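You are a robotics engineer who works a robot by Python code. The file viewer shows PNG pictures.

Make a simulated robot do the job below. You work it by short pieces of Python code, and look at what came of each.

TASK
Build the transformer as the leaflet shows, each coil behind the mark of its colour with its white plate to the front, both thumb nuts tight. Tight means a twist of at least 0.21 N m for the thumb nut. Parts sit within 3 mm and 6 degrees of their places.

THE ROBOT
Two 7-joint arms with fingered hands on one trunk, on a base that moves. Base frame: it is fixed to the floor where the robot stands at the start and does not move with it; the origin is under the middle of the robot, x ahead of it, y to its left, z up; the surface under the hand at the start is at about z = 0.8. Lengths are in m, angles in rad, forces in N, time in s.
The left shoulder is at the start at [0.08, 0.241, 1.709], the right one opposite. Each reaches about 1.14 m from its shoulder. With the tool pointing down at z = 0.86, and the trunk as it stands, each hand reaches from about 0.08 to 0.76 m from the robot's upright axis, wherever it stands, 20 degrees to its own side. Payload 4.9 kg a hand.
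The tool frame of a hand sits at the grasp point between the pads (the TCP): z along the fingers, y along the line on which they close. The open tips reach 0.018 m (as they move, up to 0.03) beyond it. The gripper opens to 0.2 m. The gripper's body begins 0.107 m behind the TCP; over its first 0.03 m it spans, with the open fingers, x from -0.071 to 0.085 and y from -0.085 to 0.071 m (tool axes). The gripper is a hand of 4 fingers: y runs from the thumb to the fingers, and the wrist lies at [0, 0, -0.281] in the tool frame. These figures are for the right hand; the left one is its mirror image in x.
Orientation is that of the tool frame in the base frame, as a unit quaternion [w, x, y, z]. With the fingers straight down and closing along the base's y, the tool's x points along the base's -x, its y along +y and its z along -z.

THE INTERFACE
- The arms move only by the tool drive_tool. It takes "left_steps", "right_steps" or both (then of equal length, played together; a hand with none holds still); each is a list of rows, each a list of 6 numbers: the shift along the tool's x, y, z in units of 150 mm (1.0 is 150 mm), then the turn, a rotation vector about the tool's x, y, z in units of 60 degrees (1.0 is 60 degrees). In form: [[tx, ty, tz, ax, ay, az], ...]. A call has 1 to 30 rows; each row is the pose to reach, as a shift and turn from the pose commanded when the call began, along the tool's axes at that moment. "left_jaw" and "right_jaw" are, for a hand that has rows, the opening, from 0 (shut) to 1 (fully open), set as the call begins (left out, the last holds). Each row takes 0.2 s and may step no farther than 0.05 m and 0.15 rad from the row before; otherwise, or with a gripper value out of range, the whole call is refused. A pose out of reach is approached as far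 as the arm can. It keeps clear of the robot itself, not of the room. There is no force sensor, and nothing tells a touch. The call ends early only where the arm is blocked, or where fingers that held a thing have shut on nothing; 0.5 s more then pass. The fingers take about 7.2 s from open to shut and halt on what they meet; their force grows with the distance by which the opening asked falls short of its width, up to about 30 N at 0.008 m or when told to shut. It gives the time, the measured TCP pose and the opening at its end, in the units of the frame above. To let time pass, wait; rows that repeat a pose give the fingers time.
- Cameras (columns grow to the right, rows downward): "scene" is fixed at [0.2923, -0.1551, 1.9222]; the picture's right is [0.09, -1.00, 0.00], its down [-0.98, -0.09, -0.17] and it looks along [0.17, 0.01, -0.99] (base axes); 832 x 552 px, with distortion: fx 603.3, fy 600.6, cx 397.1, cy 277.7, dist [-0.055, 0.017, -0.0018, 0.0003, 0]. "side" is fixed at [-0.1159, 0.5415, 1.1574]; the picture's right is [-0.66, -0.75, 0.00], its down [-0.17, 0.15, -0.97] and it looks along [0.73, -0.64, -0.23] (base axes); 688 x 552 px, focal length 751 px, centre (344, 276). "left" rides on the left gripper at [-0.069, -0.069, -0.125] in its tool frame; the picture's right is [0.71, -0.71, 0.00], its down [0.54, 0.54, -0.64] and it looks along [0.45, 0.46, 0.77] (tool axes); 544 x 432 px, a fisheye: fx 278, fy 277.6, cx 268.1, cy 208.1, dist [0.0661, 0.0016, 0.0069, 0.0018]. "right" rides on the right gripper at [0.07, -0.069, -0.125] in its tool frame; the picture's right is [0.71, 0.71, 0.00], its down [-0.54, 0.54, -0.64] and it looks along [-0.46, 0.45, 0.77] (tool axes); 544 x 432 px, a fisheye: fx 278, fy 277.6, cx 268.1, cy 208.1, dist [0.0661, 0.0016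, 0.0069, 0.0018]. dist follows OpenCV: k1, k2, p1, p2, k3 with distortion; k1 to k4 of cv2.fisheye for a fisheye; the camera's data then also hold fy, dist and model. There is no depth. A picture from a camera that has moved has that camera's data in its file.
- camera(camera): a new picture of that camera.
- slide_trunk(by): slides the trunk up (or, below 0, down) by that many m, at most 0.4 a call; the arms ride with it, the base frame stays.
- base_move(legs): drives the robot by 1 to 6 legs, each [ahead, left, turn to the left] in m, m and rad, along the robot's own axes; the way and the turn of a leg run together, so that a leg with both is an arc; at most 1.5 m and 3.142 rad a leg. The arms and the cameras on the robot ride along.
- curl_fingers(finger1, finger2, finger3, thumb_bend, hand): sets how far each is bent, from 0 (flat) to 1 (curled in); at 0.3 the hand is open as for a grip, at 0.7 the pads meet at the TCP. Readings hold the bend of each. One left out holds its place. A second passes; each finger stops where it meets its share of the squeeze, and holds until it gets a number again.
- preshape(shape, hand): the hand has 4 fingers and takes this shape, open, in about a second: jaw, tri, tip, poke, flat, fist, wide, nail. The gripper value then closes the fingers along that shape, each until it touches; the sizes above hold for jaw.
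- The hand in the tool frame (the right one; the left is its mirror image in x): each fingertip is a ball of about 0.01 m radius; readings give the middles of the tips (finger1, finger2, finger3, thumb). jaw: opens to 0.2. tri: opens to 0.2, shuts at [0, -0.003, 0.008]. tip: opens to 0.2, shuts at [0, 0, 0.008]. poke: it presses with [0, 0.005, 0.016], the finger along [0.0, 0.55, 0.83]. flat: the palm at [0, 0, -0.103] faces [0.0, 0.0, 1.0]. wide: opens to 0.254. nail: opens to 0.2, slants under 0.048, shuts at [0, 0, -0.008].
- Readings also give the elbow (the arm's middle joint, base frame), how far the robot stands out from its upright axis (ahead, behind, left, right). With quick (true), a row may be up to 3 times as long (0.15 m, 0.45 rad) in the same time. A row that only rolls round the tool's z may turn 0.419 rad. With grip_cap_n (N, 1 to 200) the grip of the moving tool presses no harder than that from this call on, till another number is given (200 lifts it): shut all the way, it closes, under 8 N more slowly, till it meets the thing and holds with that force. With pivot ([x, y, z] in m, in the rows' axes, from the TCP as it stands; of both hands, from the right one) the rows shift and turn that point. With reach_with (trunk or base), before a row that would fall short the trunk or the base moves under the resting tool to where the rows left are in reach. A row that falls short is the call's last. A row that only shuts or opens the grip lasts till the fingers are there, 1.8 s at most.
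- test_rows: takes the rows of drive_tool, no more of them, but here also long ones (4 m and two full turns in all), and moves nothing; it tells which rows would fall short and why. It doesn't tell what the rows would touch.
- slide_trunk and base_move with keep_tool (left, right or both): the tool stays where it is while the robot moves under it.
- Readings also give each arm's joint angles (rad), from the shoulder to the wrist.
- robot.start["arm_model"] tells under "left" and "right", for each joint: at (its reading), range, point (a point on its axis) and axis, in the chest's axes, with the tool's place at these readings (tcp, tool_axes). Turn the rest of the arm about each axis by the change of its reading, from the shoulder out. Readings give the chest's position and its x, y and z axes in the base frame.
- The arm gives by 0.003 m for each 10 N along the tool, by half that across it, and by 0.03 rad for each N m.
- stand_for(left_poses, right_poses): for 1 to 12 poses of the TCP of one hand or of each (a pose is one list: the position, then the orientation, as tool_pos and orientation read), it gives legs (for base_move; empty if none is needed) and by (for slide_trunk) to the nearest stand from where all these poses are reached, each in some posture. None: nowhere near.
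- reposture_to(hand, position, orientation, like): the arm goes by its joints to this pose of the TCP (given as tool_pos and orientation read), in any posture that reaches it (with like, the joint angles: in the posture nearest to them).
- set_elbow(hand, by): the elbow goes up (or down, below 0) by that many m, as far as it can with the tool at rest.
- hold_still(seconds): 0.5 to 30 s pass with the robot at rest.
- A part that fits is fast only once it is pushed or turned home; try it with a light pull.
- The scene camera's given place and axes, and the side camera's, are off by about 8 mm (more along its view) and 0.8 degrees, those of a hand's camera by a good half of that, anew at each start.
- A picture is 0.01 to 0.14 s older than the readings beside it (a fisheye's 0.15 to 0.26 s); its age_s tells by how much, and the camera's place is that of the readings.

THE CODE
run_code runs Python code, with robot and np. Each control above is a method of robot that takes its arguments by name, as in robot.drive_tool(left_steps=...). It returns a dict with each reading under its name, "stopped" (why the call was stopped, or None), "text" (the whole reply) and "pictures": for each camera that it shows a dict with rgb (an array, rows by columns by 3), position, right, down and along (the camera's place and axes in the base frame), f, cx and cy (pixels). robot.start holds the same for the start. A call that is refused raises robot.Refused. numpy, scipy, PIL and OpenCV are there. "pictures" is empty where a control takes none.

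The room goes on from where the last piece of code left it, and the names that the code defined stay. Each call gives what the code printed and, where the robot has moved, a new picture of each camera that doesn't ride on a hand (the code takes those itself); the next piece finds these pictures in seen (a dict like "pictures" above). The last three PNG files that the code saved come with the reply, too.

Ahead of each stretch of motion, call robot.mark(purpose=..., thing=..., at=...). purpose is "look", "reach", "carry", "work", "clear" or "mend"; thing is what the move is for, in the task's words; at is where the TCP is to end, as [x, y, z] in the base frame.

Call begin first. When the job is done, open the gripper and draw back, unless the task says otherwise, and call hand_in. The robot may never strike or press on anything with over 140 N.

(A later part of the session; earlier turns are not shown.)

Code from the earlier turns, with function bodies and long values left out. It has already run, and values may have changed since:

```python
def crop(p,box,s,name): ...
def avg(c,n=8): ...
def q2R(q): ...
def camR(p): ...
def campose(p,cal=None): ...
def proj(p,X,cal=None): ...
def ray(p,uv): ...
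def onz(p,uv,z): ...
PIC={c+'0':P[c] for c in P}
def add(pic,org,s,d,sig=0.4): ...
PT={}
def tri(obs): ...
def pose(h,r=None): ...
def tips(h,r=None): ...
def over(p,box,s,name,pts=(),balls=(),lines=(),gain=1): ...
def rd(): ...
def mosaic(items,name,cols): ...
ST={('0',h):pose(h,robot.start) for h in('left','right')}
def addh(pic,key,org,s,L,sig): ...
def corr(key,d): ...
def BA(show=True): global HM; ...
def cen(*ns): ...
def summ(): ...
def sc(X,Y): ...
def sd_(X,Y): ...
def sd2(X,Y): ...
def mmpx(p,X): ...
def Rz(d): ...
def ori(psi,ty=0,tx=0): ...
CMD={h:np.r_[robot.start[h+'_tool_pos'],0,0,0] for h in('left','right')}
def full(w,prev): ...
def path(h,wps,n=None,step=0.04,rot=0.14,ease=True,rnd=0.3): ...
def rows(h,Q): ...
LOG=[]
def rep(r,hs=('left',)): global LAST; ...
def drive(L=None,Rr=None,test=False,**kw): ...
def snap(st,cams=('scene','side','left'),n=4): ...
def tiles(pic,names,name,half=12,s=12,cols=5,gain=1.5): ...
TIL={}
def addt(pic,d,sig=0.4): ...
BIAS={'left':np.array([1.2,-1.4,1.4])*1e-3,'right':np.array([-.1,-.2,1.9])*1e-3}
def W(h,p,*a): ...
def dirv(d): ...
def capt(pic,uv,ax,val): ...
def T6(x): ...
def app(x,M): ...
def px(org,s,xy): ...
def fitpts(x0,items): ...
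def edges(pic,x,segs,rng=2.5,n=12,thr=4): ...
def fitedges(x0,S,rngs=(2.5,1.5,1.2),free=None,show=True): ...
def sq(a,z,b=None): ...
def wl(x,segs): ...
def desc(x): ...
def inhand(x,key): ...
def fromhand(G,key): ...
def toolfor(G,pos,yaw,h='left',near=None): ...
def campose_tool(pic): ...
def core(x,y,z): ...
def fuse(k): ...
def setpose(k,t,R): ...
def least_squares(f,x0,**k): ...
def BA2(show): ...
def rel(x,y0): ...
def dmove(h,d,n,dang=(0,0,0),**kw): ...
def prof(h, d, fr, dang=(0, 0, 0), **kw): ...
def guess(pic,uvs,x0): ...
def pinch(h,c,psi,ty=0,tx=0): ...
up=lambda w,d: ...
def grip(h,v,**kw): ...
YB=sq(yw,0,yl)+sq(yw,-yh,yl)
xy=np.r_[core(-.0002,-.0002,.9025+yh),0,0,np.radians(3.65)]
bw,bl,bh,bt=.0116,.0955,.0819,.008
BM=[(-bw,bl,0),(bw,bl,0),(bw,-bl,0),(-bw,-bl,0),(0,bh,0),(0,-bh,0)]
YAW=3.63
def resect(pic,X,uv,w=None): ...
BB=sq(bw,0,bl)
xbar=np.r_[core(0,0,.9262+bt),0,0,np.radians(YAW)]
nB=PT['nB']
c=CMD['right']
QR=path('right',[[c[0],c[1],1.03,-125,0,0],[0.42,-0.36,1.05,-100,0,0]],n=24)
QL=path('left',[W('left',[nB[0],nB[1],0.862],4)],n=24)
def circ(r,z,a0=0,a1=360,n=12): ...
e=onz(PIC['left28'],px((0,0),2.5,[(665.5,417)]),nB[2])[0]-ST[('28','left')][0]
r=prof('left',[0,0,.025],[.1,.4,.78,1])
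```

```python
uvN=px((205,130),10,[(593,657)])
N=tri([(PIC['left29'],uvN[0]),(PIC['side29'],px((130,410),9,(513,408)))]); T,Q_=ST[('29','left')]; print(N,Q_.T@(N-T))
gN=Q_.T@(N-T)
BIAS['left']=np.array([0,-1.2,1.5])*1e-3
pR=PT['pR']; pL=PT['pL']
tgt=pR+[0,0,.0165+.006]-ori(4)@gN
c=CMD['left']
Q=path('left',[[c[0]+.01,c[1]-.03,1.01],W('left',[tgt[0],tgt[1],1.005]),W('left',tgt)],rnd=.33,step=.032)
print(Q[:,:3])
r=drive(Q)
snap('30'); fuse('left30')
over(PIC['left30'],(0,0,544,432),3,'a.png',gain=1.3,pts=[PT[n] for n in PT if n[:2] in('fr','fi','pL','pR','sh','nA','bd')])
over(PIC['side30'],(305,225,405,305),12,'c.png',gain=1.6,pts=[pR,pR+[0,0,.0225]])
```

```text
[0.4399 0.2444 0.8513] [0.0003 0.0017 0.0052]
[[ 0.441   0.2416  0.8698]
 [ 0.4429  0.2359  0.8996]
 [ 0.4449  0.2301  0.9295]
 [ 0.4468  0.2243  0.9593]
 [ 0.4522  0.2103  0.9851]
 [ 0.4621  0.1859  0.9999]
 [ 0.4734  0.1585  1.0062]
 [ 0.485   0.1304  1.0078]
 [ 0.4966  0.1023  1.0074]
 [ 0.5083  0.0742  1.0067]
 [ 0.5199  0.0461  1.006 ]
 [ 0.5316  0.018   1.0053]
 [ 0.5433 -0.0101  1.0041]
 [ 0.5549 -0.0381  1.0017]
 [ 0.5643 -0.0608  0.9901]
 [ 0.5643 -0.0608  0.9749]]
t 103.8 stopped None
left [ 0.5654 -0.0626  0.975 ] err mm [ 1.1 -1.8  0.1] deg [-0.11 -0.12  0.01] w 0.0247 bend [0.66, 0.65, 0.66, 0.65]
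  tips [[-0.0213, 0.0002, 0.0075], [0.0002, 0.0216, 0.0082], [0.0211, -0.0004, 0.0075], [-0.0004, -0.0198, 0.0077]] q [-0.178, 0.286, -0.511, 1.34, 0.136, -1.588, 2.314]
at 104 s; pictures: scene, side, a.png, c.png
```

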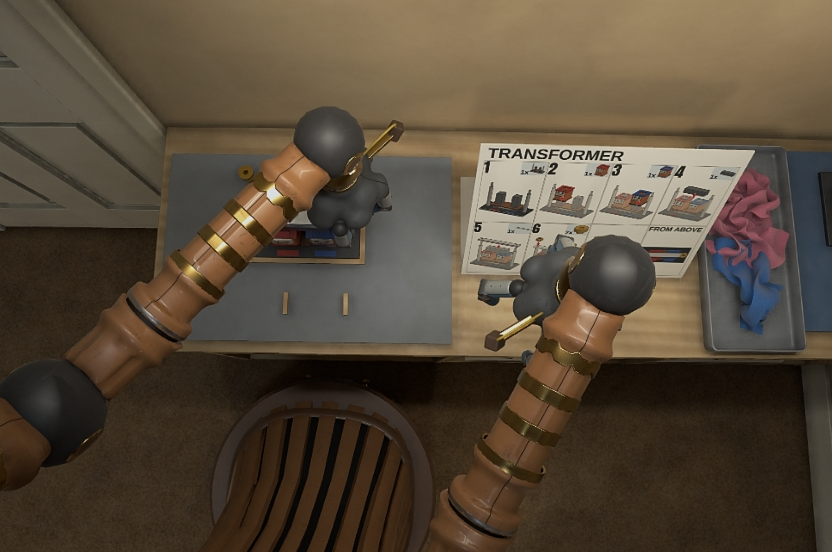

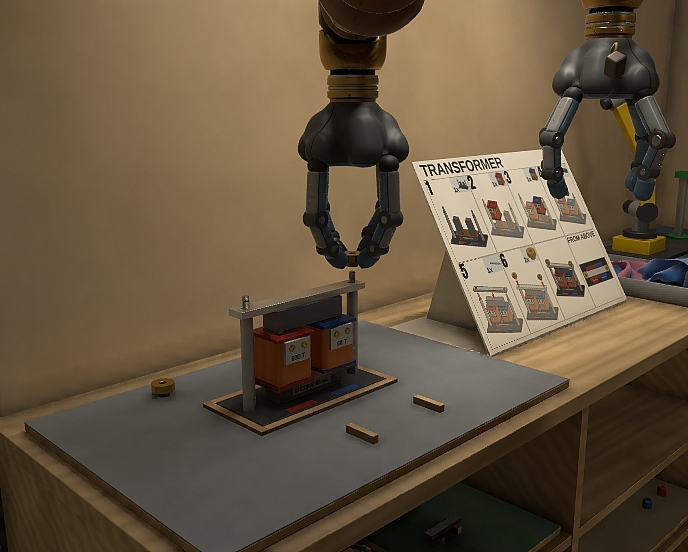

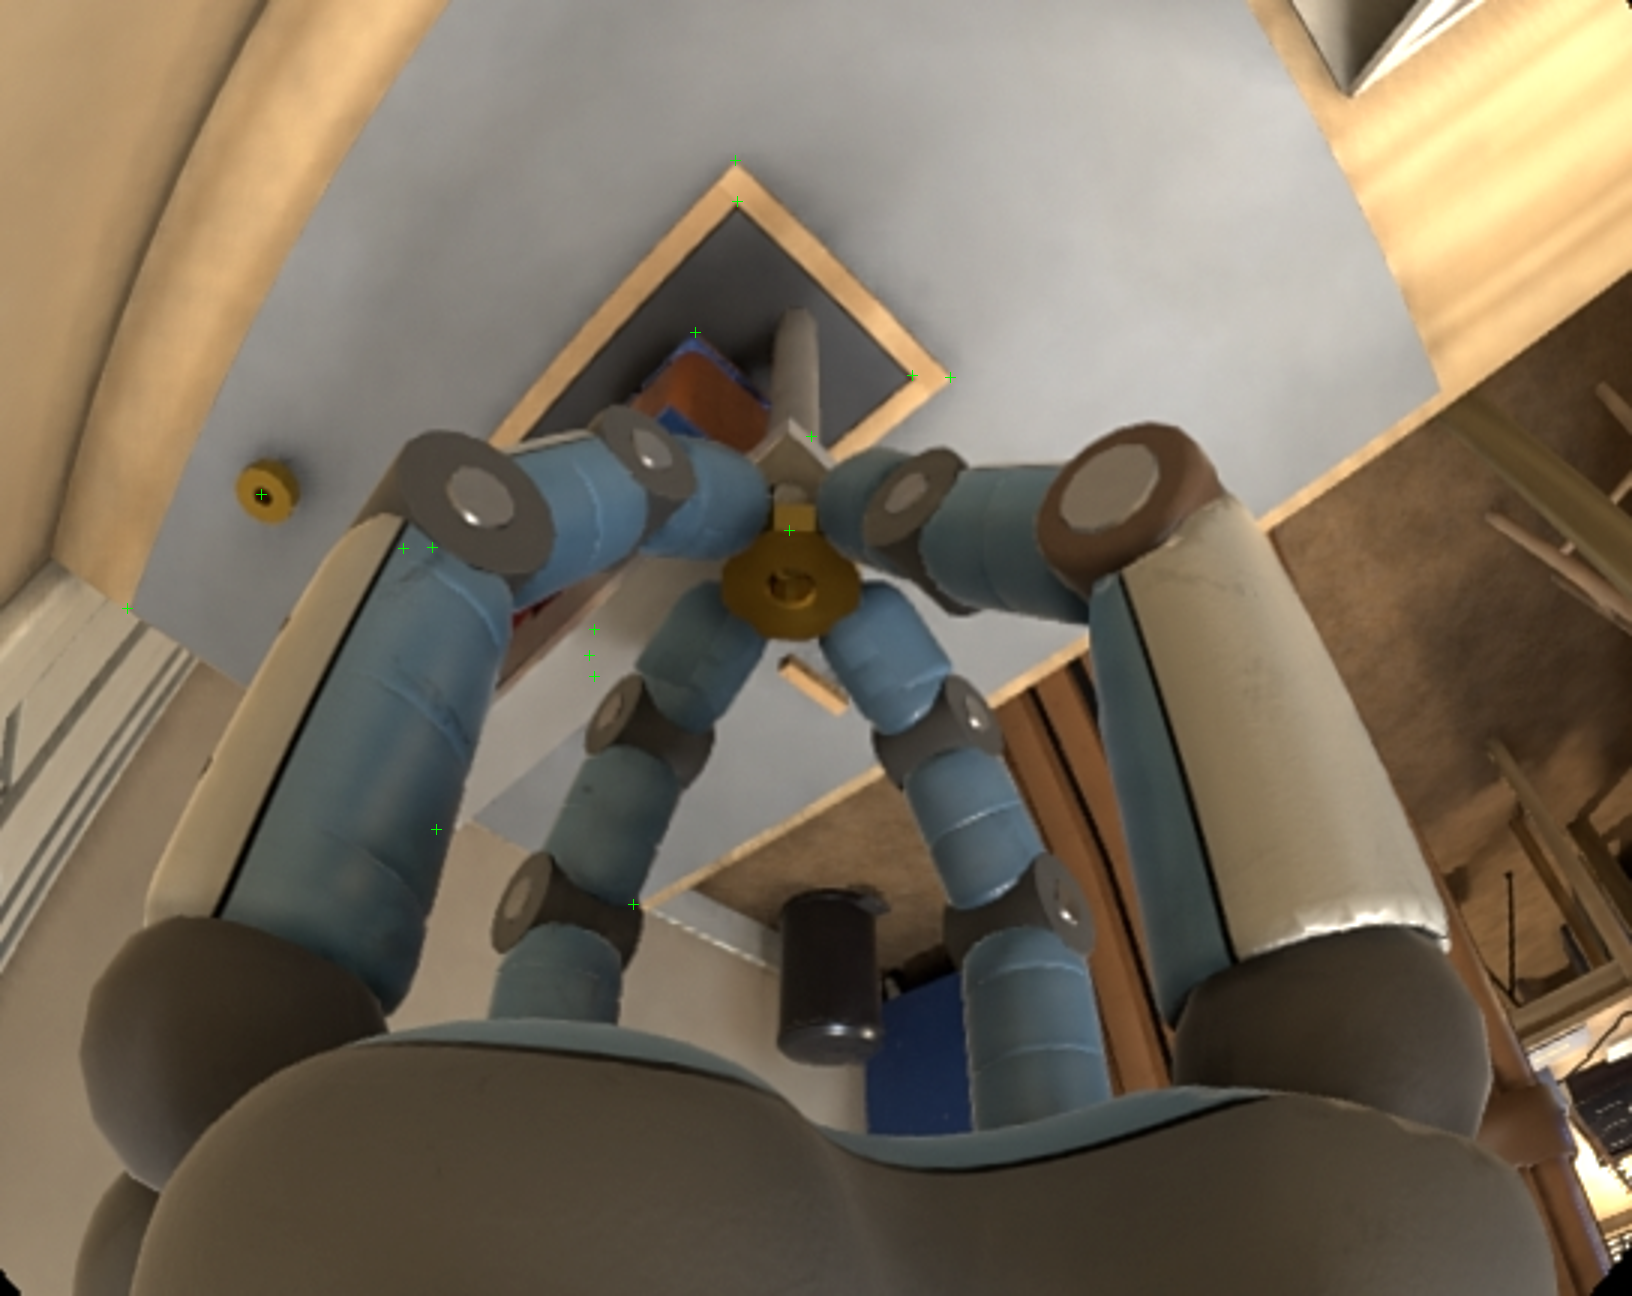

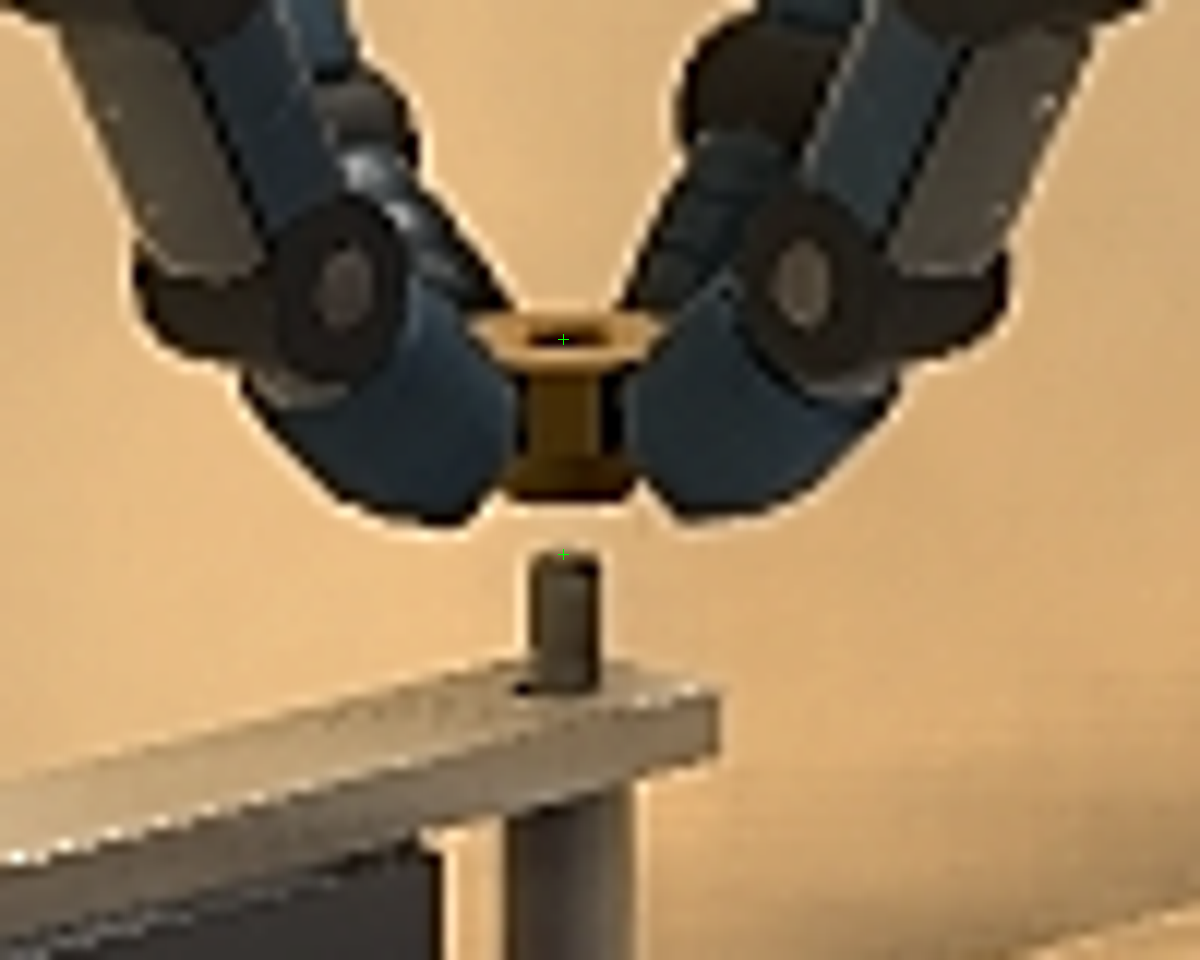

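```python
resect('right27',[PT[n] for n in('pL','pR','fiNL','fiFL','frFL','frNL','frNR')],px((170,0),4,[(474,254),(381,1164),(245,53),(668,88),(722,48),(197,3),(210,818)]),[2,2,1,1,1,1,1])
it=[('right27',[BM[0],BM[1],BM[4],BM[5]],px((170,0),4,[(383,106),(597,122),(479,224),(386,1103)])),
    ('scene28',BM[:4],px((220,180),8,[(167,350),(174,239),(1076,249),(1073,362)])),
    ('side27',BM[:2],px((210,250),8,[(260,500),(153,470)])),('side30',[BM[3]],px((305,225),12,[(720,693)]))]
xbar=fitpts(xbar,it); desc(xbar)
for n,m in zip(('cNL','cFL','cFR','cNR'),BM): PT[n]=app(xbar,m)[0]
tiles('left30',['frFR','fiFR','frNR','fiNR','cFR','nA','bdFL','pR'],'a.png',gain=1.3,cols=4,s=14)
```

```text
resect [ 0.0008 -0.0007 -0.001  -0.0005  0.0019  0.0001] [0.1 0.1 0.5 0.3 0.3 0.6 0.4]
pt res 1.2
pos [0.5596 0.0219 0.9343] yaw 3.6 axis lean x,y deg [-0.08 -0.25]
at 104 s; pictures: a.png
```

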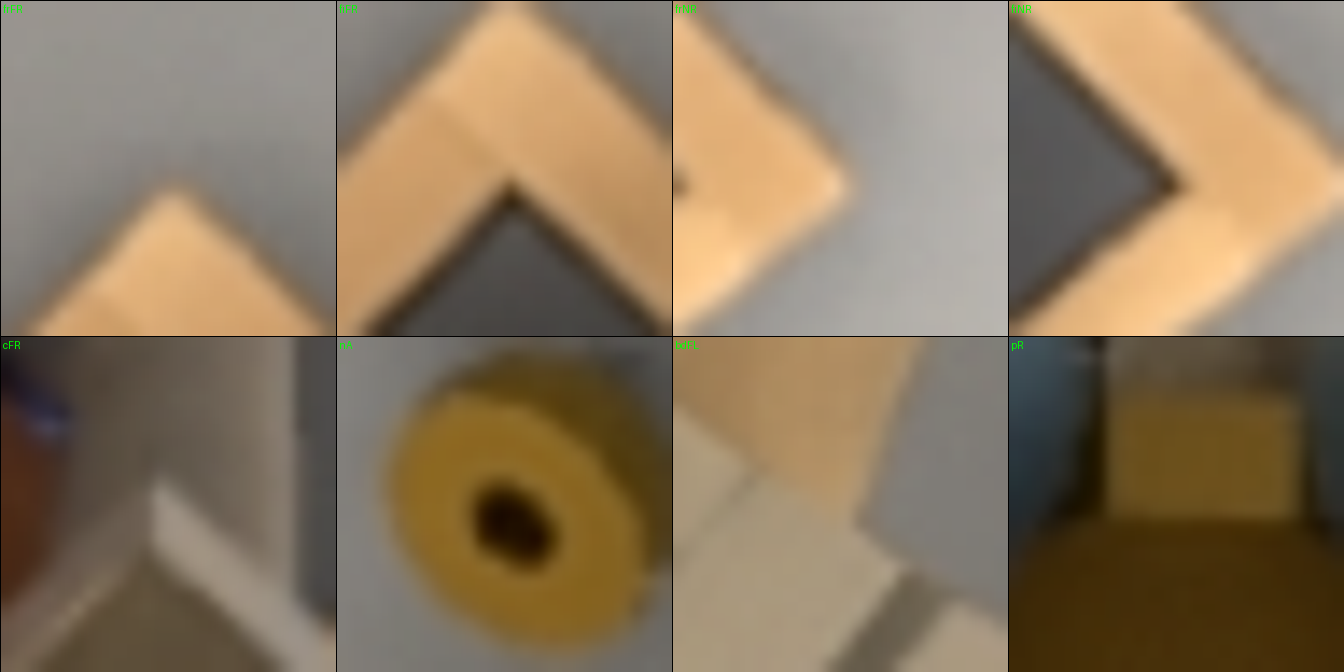

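```python
def tpx(pic,d): return np.array([px(TIL[pic][n][:2],TIL[pic][n][2],xy) for n,xy in d.items()])
d=dict(frFR=(174,181),fiFR=(511,173),frNR=(856,186),fiNR=(1190,187),cFR=(153,550),nA=(514,524),bdFL=(856,526))
for w in([1,1,1,1,0,1,1],[1,1,1,1,1,1,1]):
    resect('left30',[PT[n] for n in d],tpx('left30',d),w)
    N=tri([(PIC['left30'],uvN[0]),(PIC['side30'],px((305,225),12,(568,338)))]); print((N-pR)*1000)
    T,Q_=ST[('30c','left')]; print(Q_.T@(N-T)*1000,(T-CMD['left'][:3])*1000)
xh=np.r_[app(xbar,[0,-bh,0])[0],0,0,0]
over(PIC['left30'],(225,130,305,220),12,'a.png',gain=2,lines=wl(xh,circ(.0048,0))+wl(xbar,BB))
```

```text
resect [ 0.0004 -0.0001 -0.0003  0.0003 -0.0008 -0.0014] [0.1 0.5 0.1 0.6 1.9 0.2 0.3]
[ 1.2064 -1.8901 22.2511]
[-0.1028  0.6001  4.039 ] [ 0.7362 -2.0206  0.1116]
resect [ 0.0004 -0.0009 -0.0009  0.0032 -0.0005 -0.0016] [0.3 0.7 0.4 0.8 1.  0.3 0.3]
[ 1.6217 -2.657  22.0754]
[-0.5636  0.5481  3.5686] [ 0.6901 -2.7772 -0.5369]
at 104 s; pictures: a.png
```

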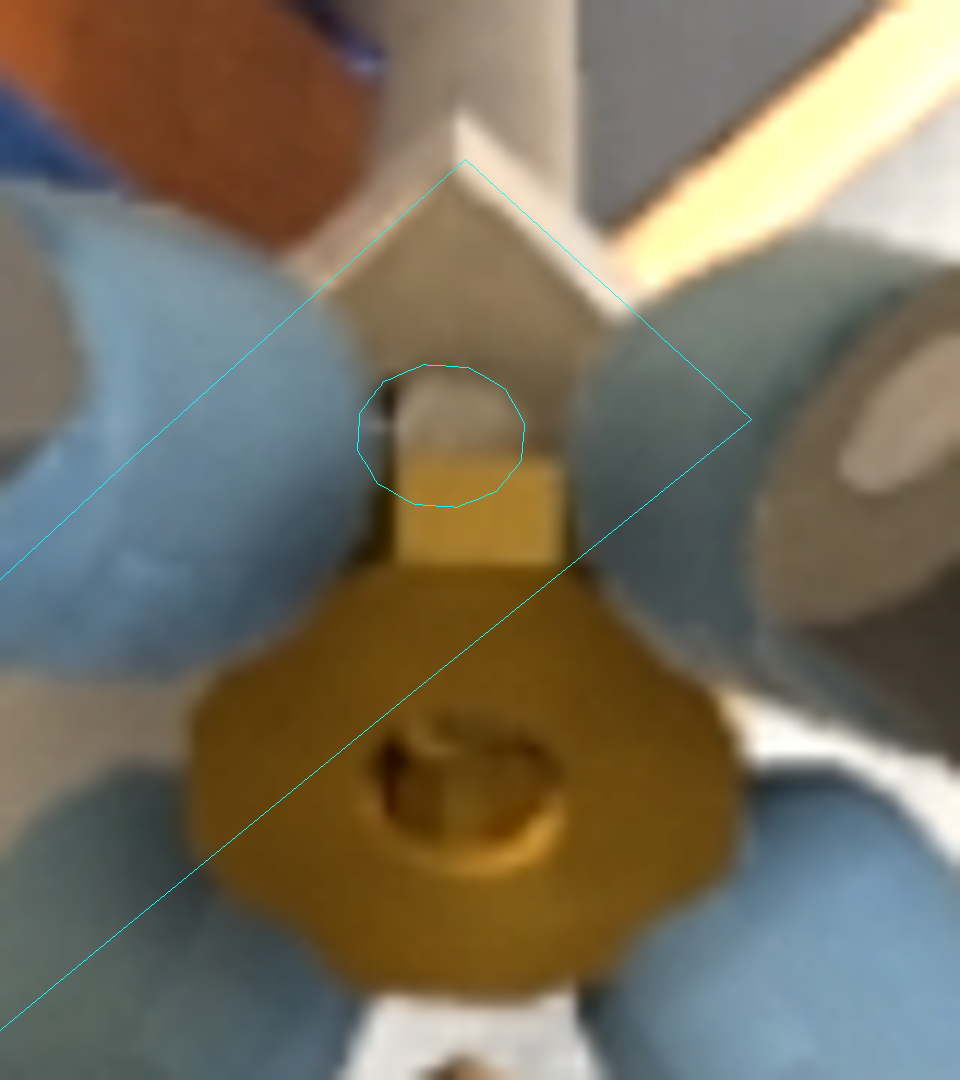

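```python
r=prof('left',[-.0012,.0017,-.0088],[.08,.25,.45,.65,.85,1])
snap('31'); fuse('left31')
def nutview(k,p,name='a.png'):
    u=proj(PIC['side'+k],p)[0].round()
    mosaic([over(PIC['left'+k],(215,135,315,235),8,None,gain=1.8),over(PIC['side'+k],(u[0]-40,u[1]-45,u[0]+40,u[1]+35),10,None,gain=1.8,pts=[p+[0,0,.0165],p+[0,0,.0035]])],name,2)
nutview('31',pR)
print((ST[('31','left')][0]-CMD['left'][:3])*1000,CMD['left'])
```

```text
t 105.2 stopped None
left [ 0.5627 -0.0589  0.9688] err mm [-0.4  0.2  2.7] deg [-0.11 -0.12  0.01] w 0.0247 bend [0.66, 0.65, 0.66, 0.65]
  tips [[-0.0213, 0.0002, 0.0075], [0.0002, 0.0216, 0.0082], [0.0211, -0.0004, 0.0075], [-0.0004, -0.0198, 0.0077]] q [-0.176, 0.279, -0.51, 1.332, 0.133, -1.574, 2.309]
[-0.053  -0.9395  2.6402] [ 0.5631 -0.0591  0.9661  4.      0.      0.    ]
at 105 s; pictures: scene, side, a.png
```

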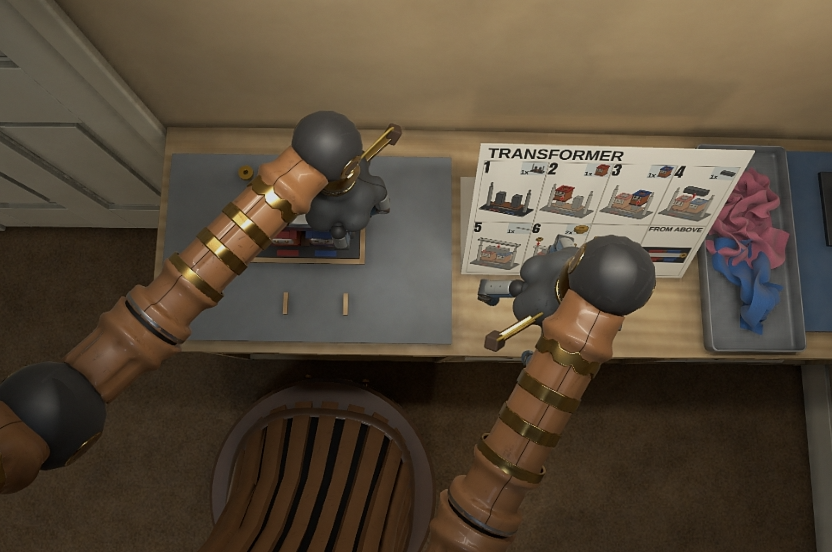

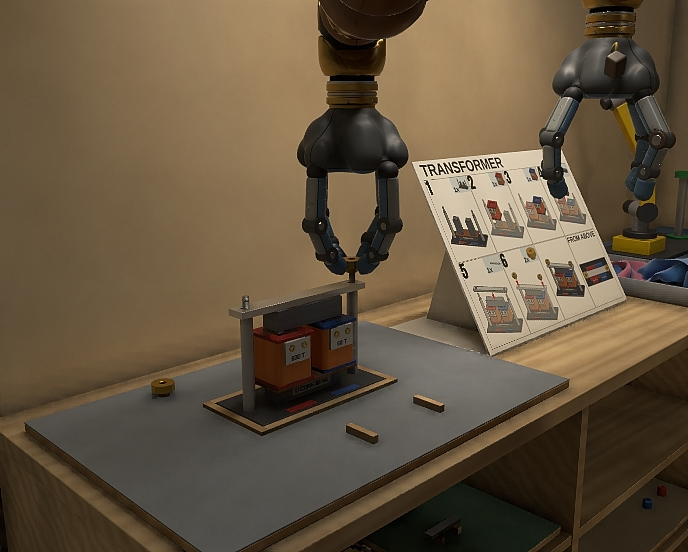

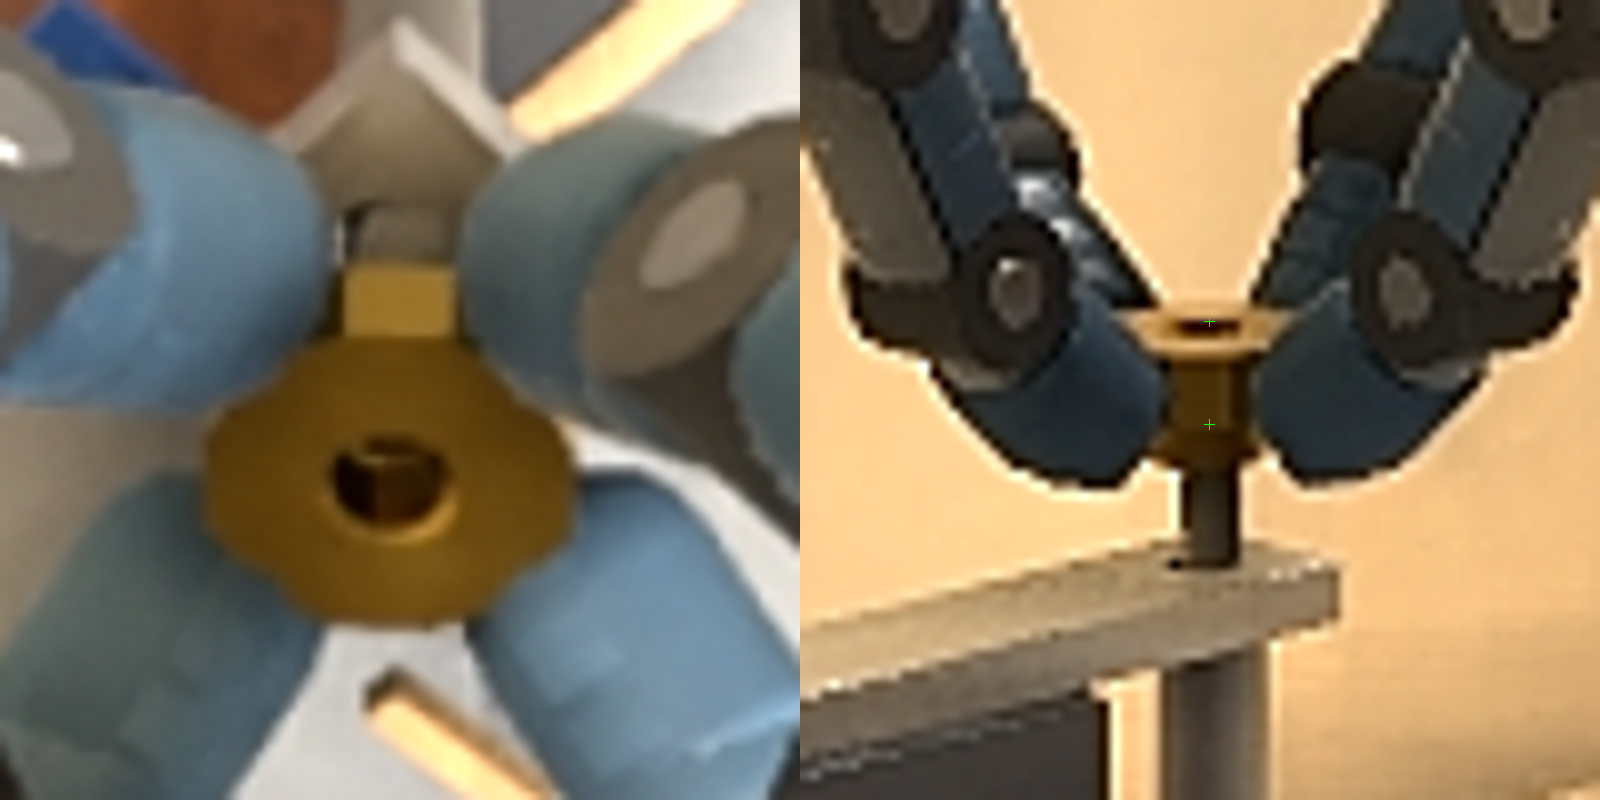

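```python
tiles('left31',['frFR','fiFR','frNR','fiNR','cFR','nA','bdFL','pR'],'a.png',gain=1.3,cols=4,s=14)
over(PIC['left18'],(190,215,260,310),10,'b.png',gain=2)
over(PIC['right19'],(455,115,535,190),12,'c.png',gain=1.2)
print(LOG[-2][2]['left_joint angles'],LOG[-1][2]['left_joint angles'],LOG[-2][2]['chest position'],LOG[-1][2]['chest position'])
```

```text
[-0.178, 0.286, -0.511, 1.34, 0.136, -1.588, 2.314] [-0.176, 0.279, -0.51, 1.332, 0.133, -1.574, 2.309] [0.0047, -0.0018, 1.7088] [0.004, -0.0021, 1.7094]
at 105 s; pictures: a.png, b.png, c.png
```

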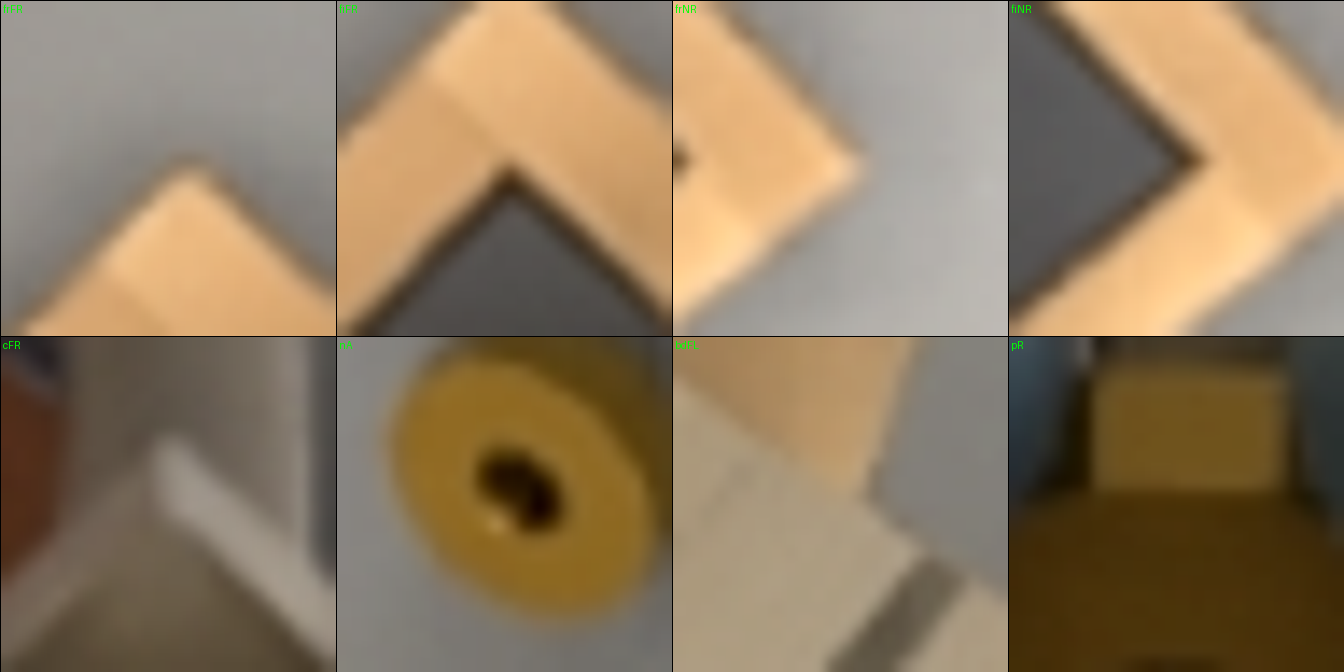

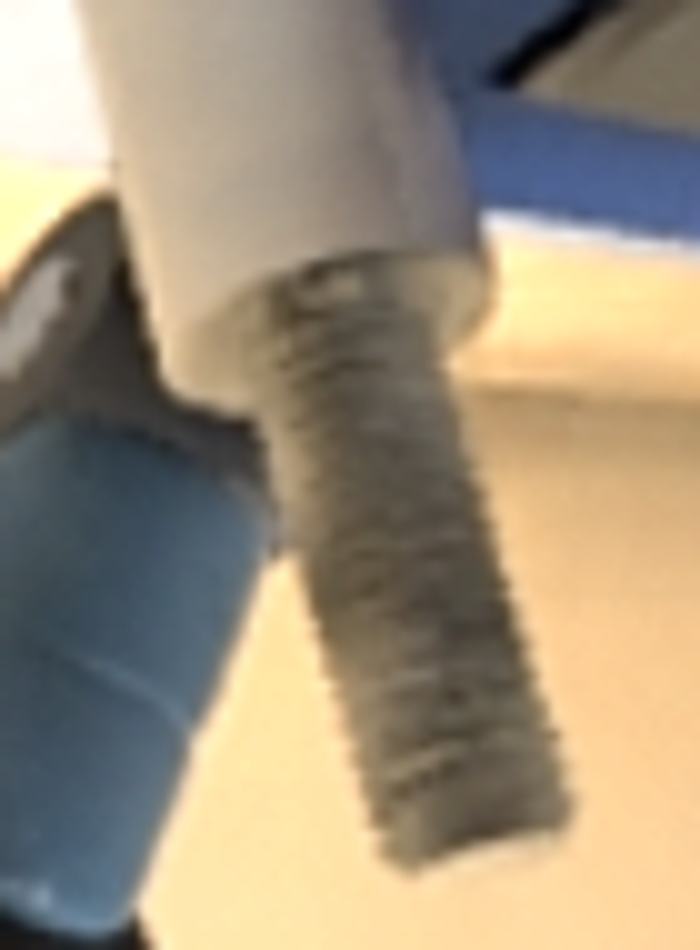

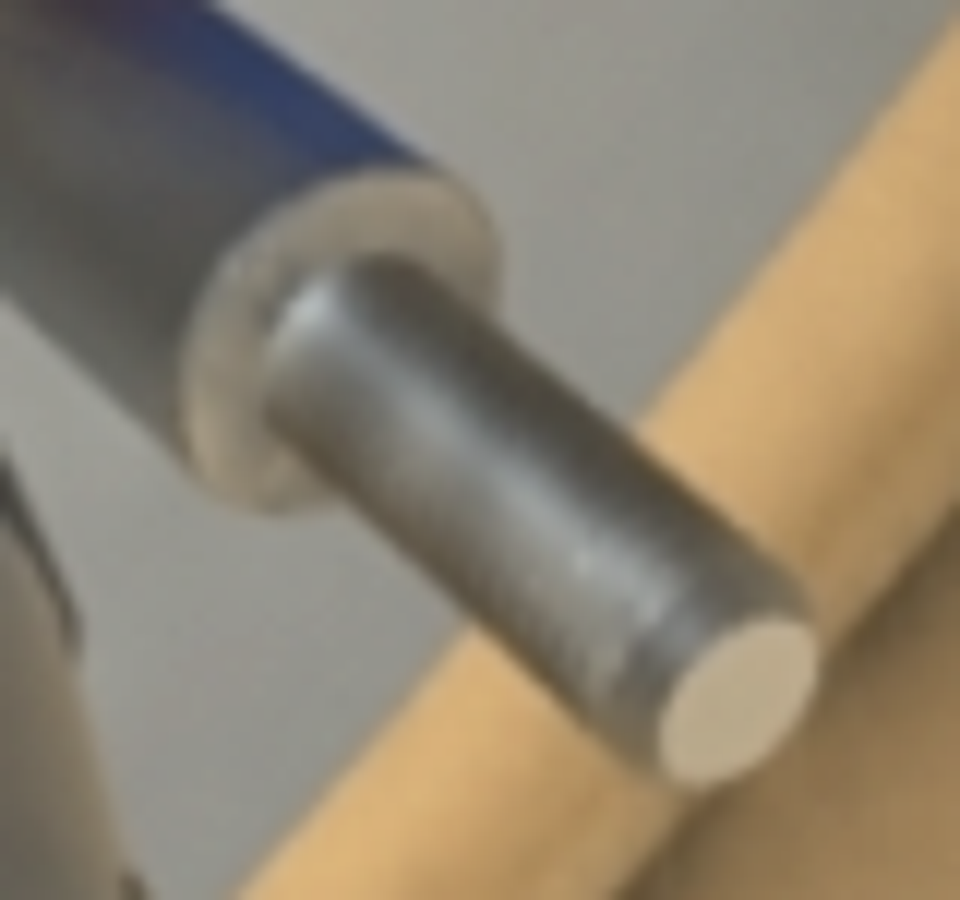

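```python
d=dict(frFR=(191,160),fiFR=(510,160),frNR=(870,168),fiNR=(1210,161),cFR=(161,507),nA=(519,490),bdFL=(862,498))
for w in([1,1,1,1,0,1,1],[1,1,1,1,1,1,1]):
    resect('left31',[PT[n] for n in d],tpx('left31',d),w)
    N=tri([(PIC['left31'],uvN[0]),(PIC['side31'],proj(PIC['side31'],pR+[0,0,.0165])[0]+[-.3,.55])]); print((N-pR)*1000)
    T,Q_=ST[('31c','left')]; print(Q_.T@(N-T)*1000,(T-CMD['left'][:3])*1000)
```

```text
resect [-0.0003  0.0012  0.0001  0.0018 -0.0001 -0.0007] [0.1 0.7 0.2 0.7 2.4 0.1 0.2]
[-1.1599  1.7221 16.2495]
[0.0265 0.2581 3.8391] [-0.3259  0.2407  2.7103]
resect [-0.0006  0.0003 -0.0005  0.005  -0.0006 -0.0011] [0.6 0.5 0.5 1.  1.2 0.2 0.1]
[-0.9193  0.9675 16.0969]
[-0.498   0.2951  3.3927] [-0.6068 -0.5969  2.1089]
at 105 s; pictures: none, as the robot has not moved
```

```python
gxy=np.array([0,.0006,0])
def turn(dpsi,dz=0,dxy=(0,0),n=None,rot=8.3,**kw):
    c=CMD['left']; ax=c[:3]+ori(c[3])@gxy
    n=n or int(np.ceil(abs(dpsi)/rot))+1
    v=np.ones(n); v[0]=v[-1]=.5; u=np.cumsum(v)/v.sum()
    Q=np.array([np.r_[ax+np.r_[np.array(dxy)*min(1,(i+1)/3),dz*f]-ori(c[3]+dpsi*f)@gxy,c[3]+dpsi*f,0,0] for i,f in enumerate(u)])
    return drive(Q,**kw)
robot.mark(purpose='work',thing='thumb nut',at=[float(pR[0]),float(pR[1]),0.956])
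r=turn(-90,-.001,(.0007,-.0009))
snap('32'); fuse('left32'); nutview('32',pR)
print((ST[('32','left')][0]-CMD['left'][:3])*1000,CMD['left'])
over(PIC['left32'],(100,0,440,300),4,'b.png',gain=1.3,pts=[PT[n] for n in PT if n[:2] in('fr','fi','pL','pR','cN')])
```

```text
t 108.0 stopped None
left [ 0.5615 -0.0602  0.9645] err mm [-1.7 -0.7 -0.6] deg [ 0.17 -0.32 -0.03] w 0.0247 bend [0.66, 0.65, 0.66, 0.65]
  tips [[-0.0213, 0.0002, 0.0075], [0.0002, 0.0216, 0.0082], [0.0211, -0.0004, 0.0075], [-0.0004, -0.0198, 0.0077]] q [-0.009, 0.318, -0.761, 1.325, 0.209, -1.555, 0.81]
[-1.2617 -0.5087  0.2701] [  0.5632  -0.0595   0.9651 -86.       0.       0.    ]
at 108 s; pictures: scene, side, a.png, b.png
```

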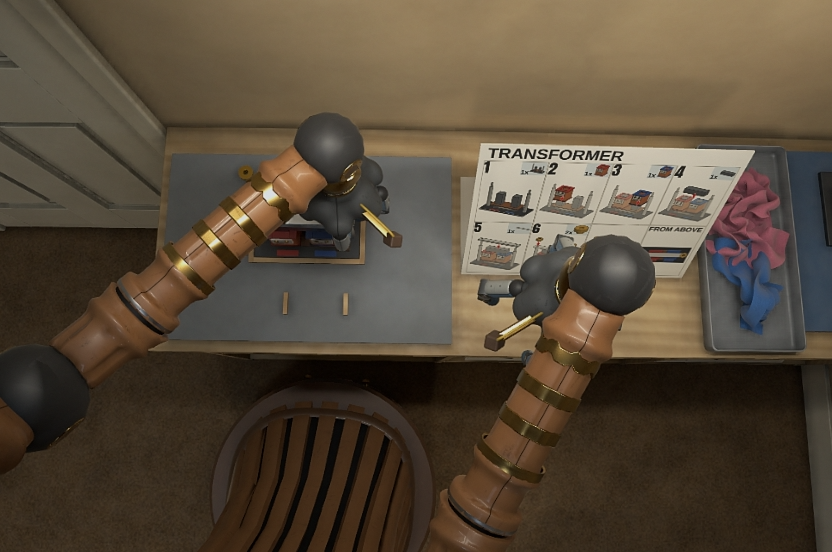

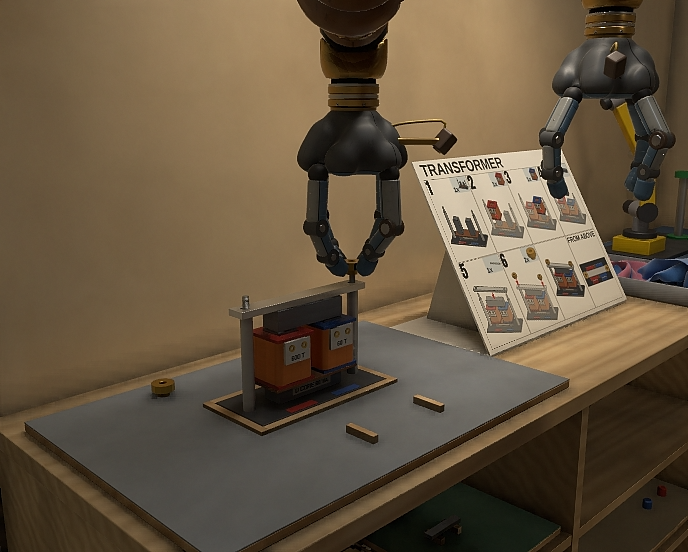

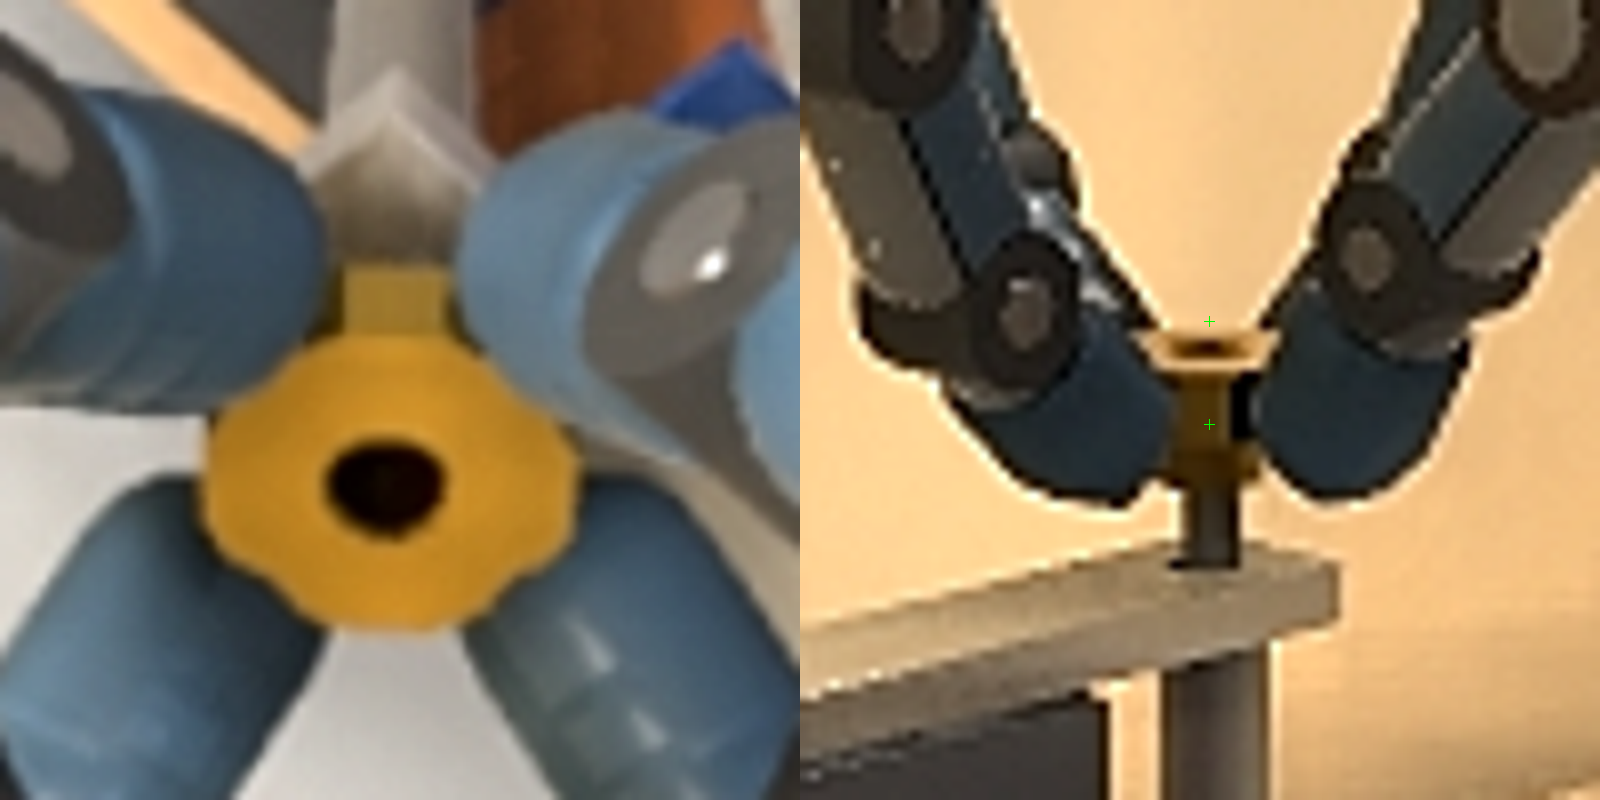

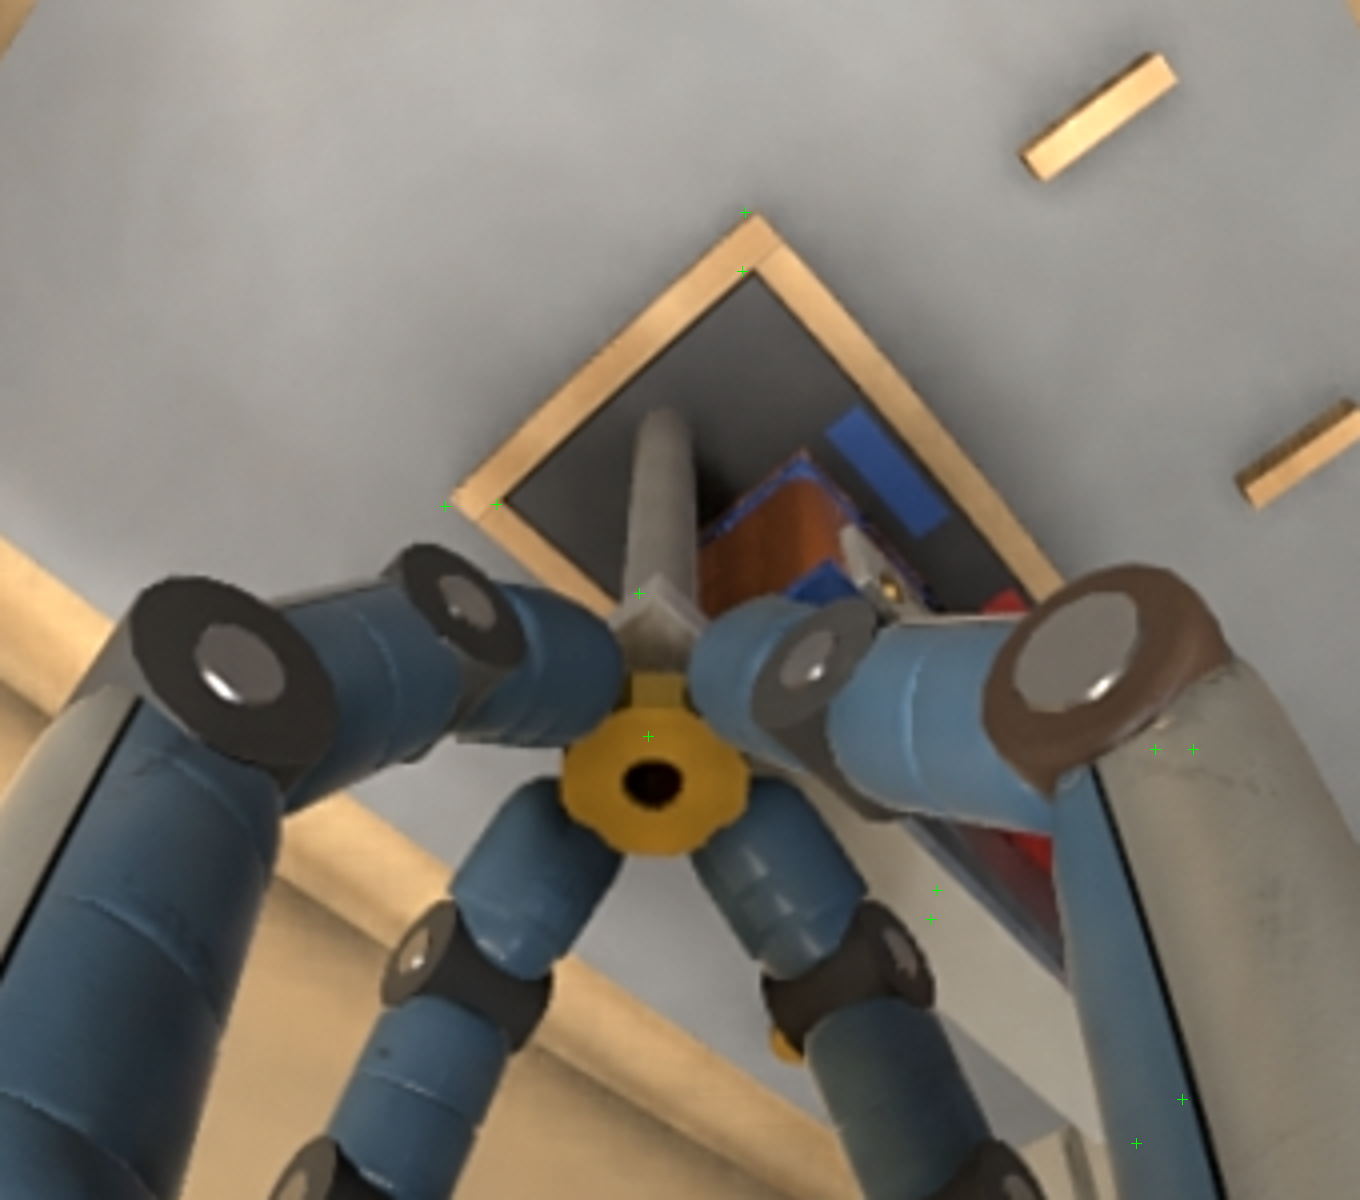

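```python
r=turn(-180,-.003)
snap('33'); fuse('left33'); nutview('33',pR)
print((ST[('33','left')][0]-CMD['left'][:3])*1000,CMD['left']); print([l for l in r['text'].split('\n') if 'allow' in l])
```

```text
t 112.9 stopped None
left [ 0.5634 -0.06    0.9629] err mm [-0.9 -0.6  0.8] deg [ 0.17 -0.32 -0.03] w 0.0254 bend [0.66, 0.66, 0.66, 0.65]
  tips [[-0.0213, 0.0002, 0.0075], [0.0002, 0.022, 0.0065], [0.0211, -0.0004, 0.0075], [-0.0004, -0.0198, 0.0077]] q [0.298, 0.6, -1.471, 1.316, 0.597, -1.415, -2.025]
[-0.5289 -0.7377  1.2447] [   0.5643   -0.0594    0.9621 -266.        0.        0.    ]
["left joints allow a turn about the tool's z of: [1.396, -5.411]"]
at 113 s; pictures: scene, side, a.png
```

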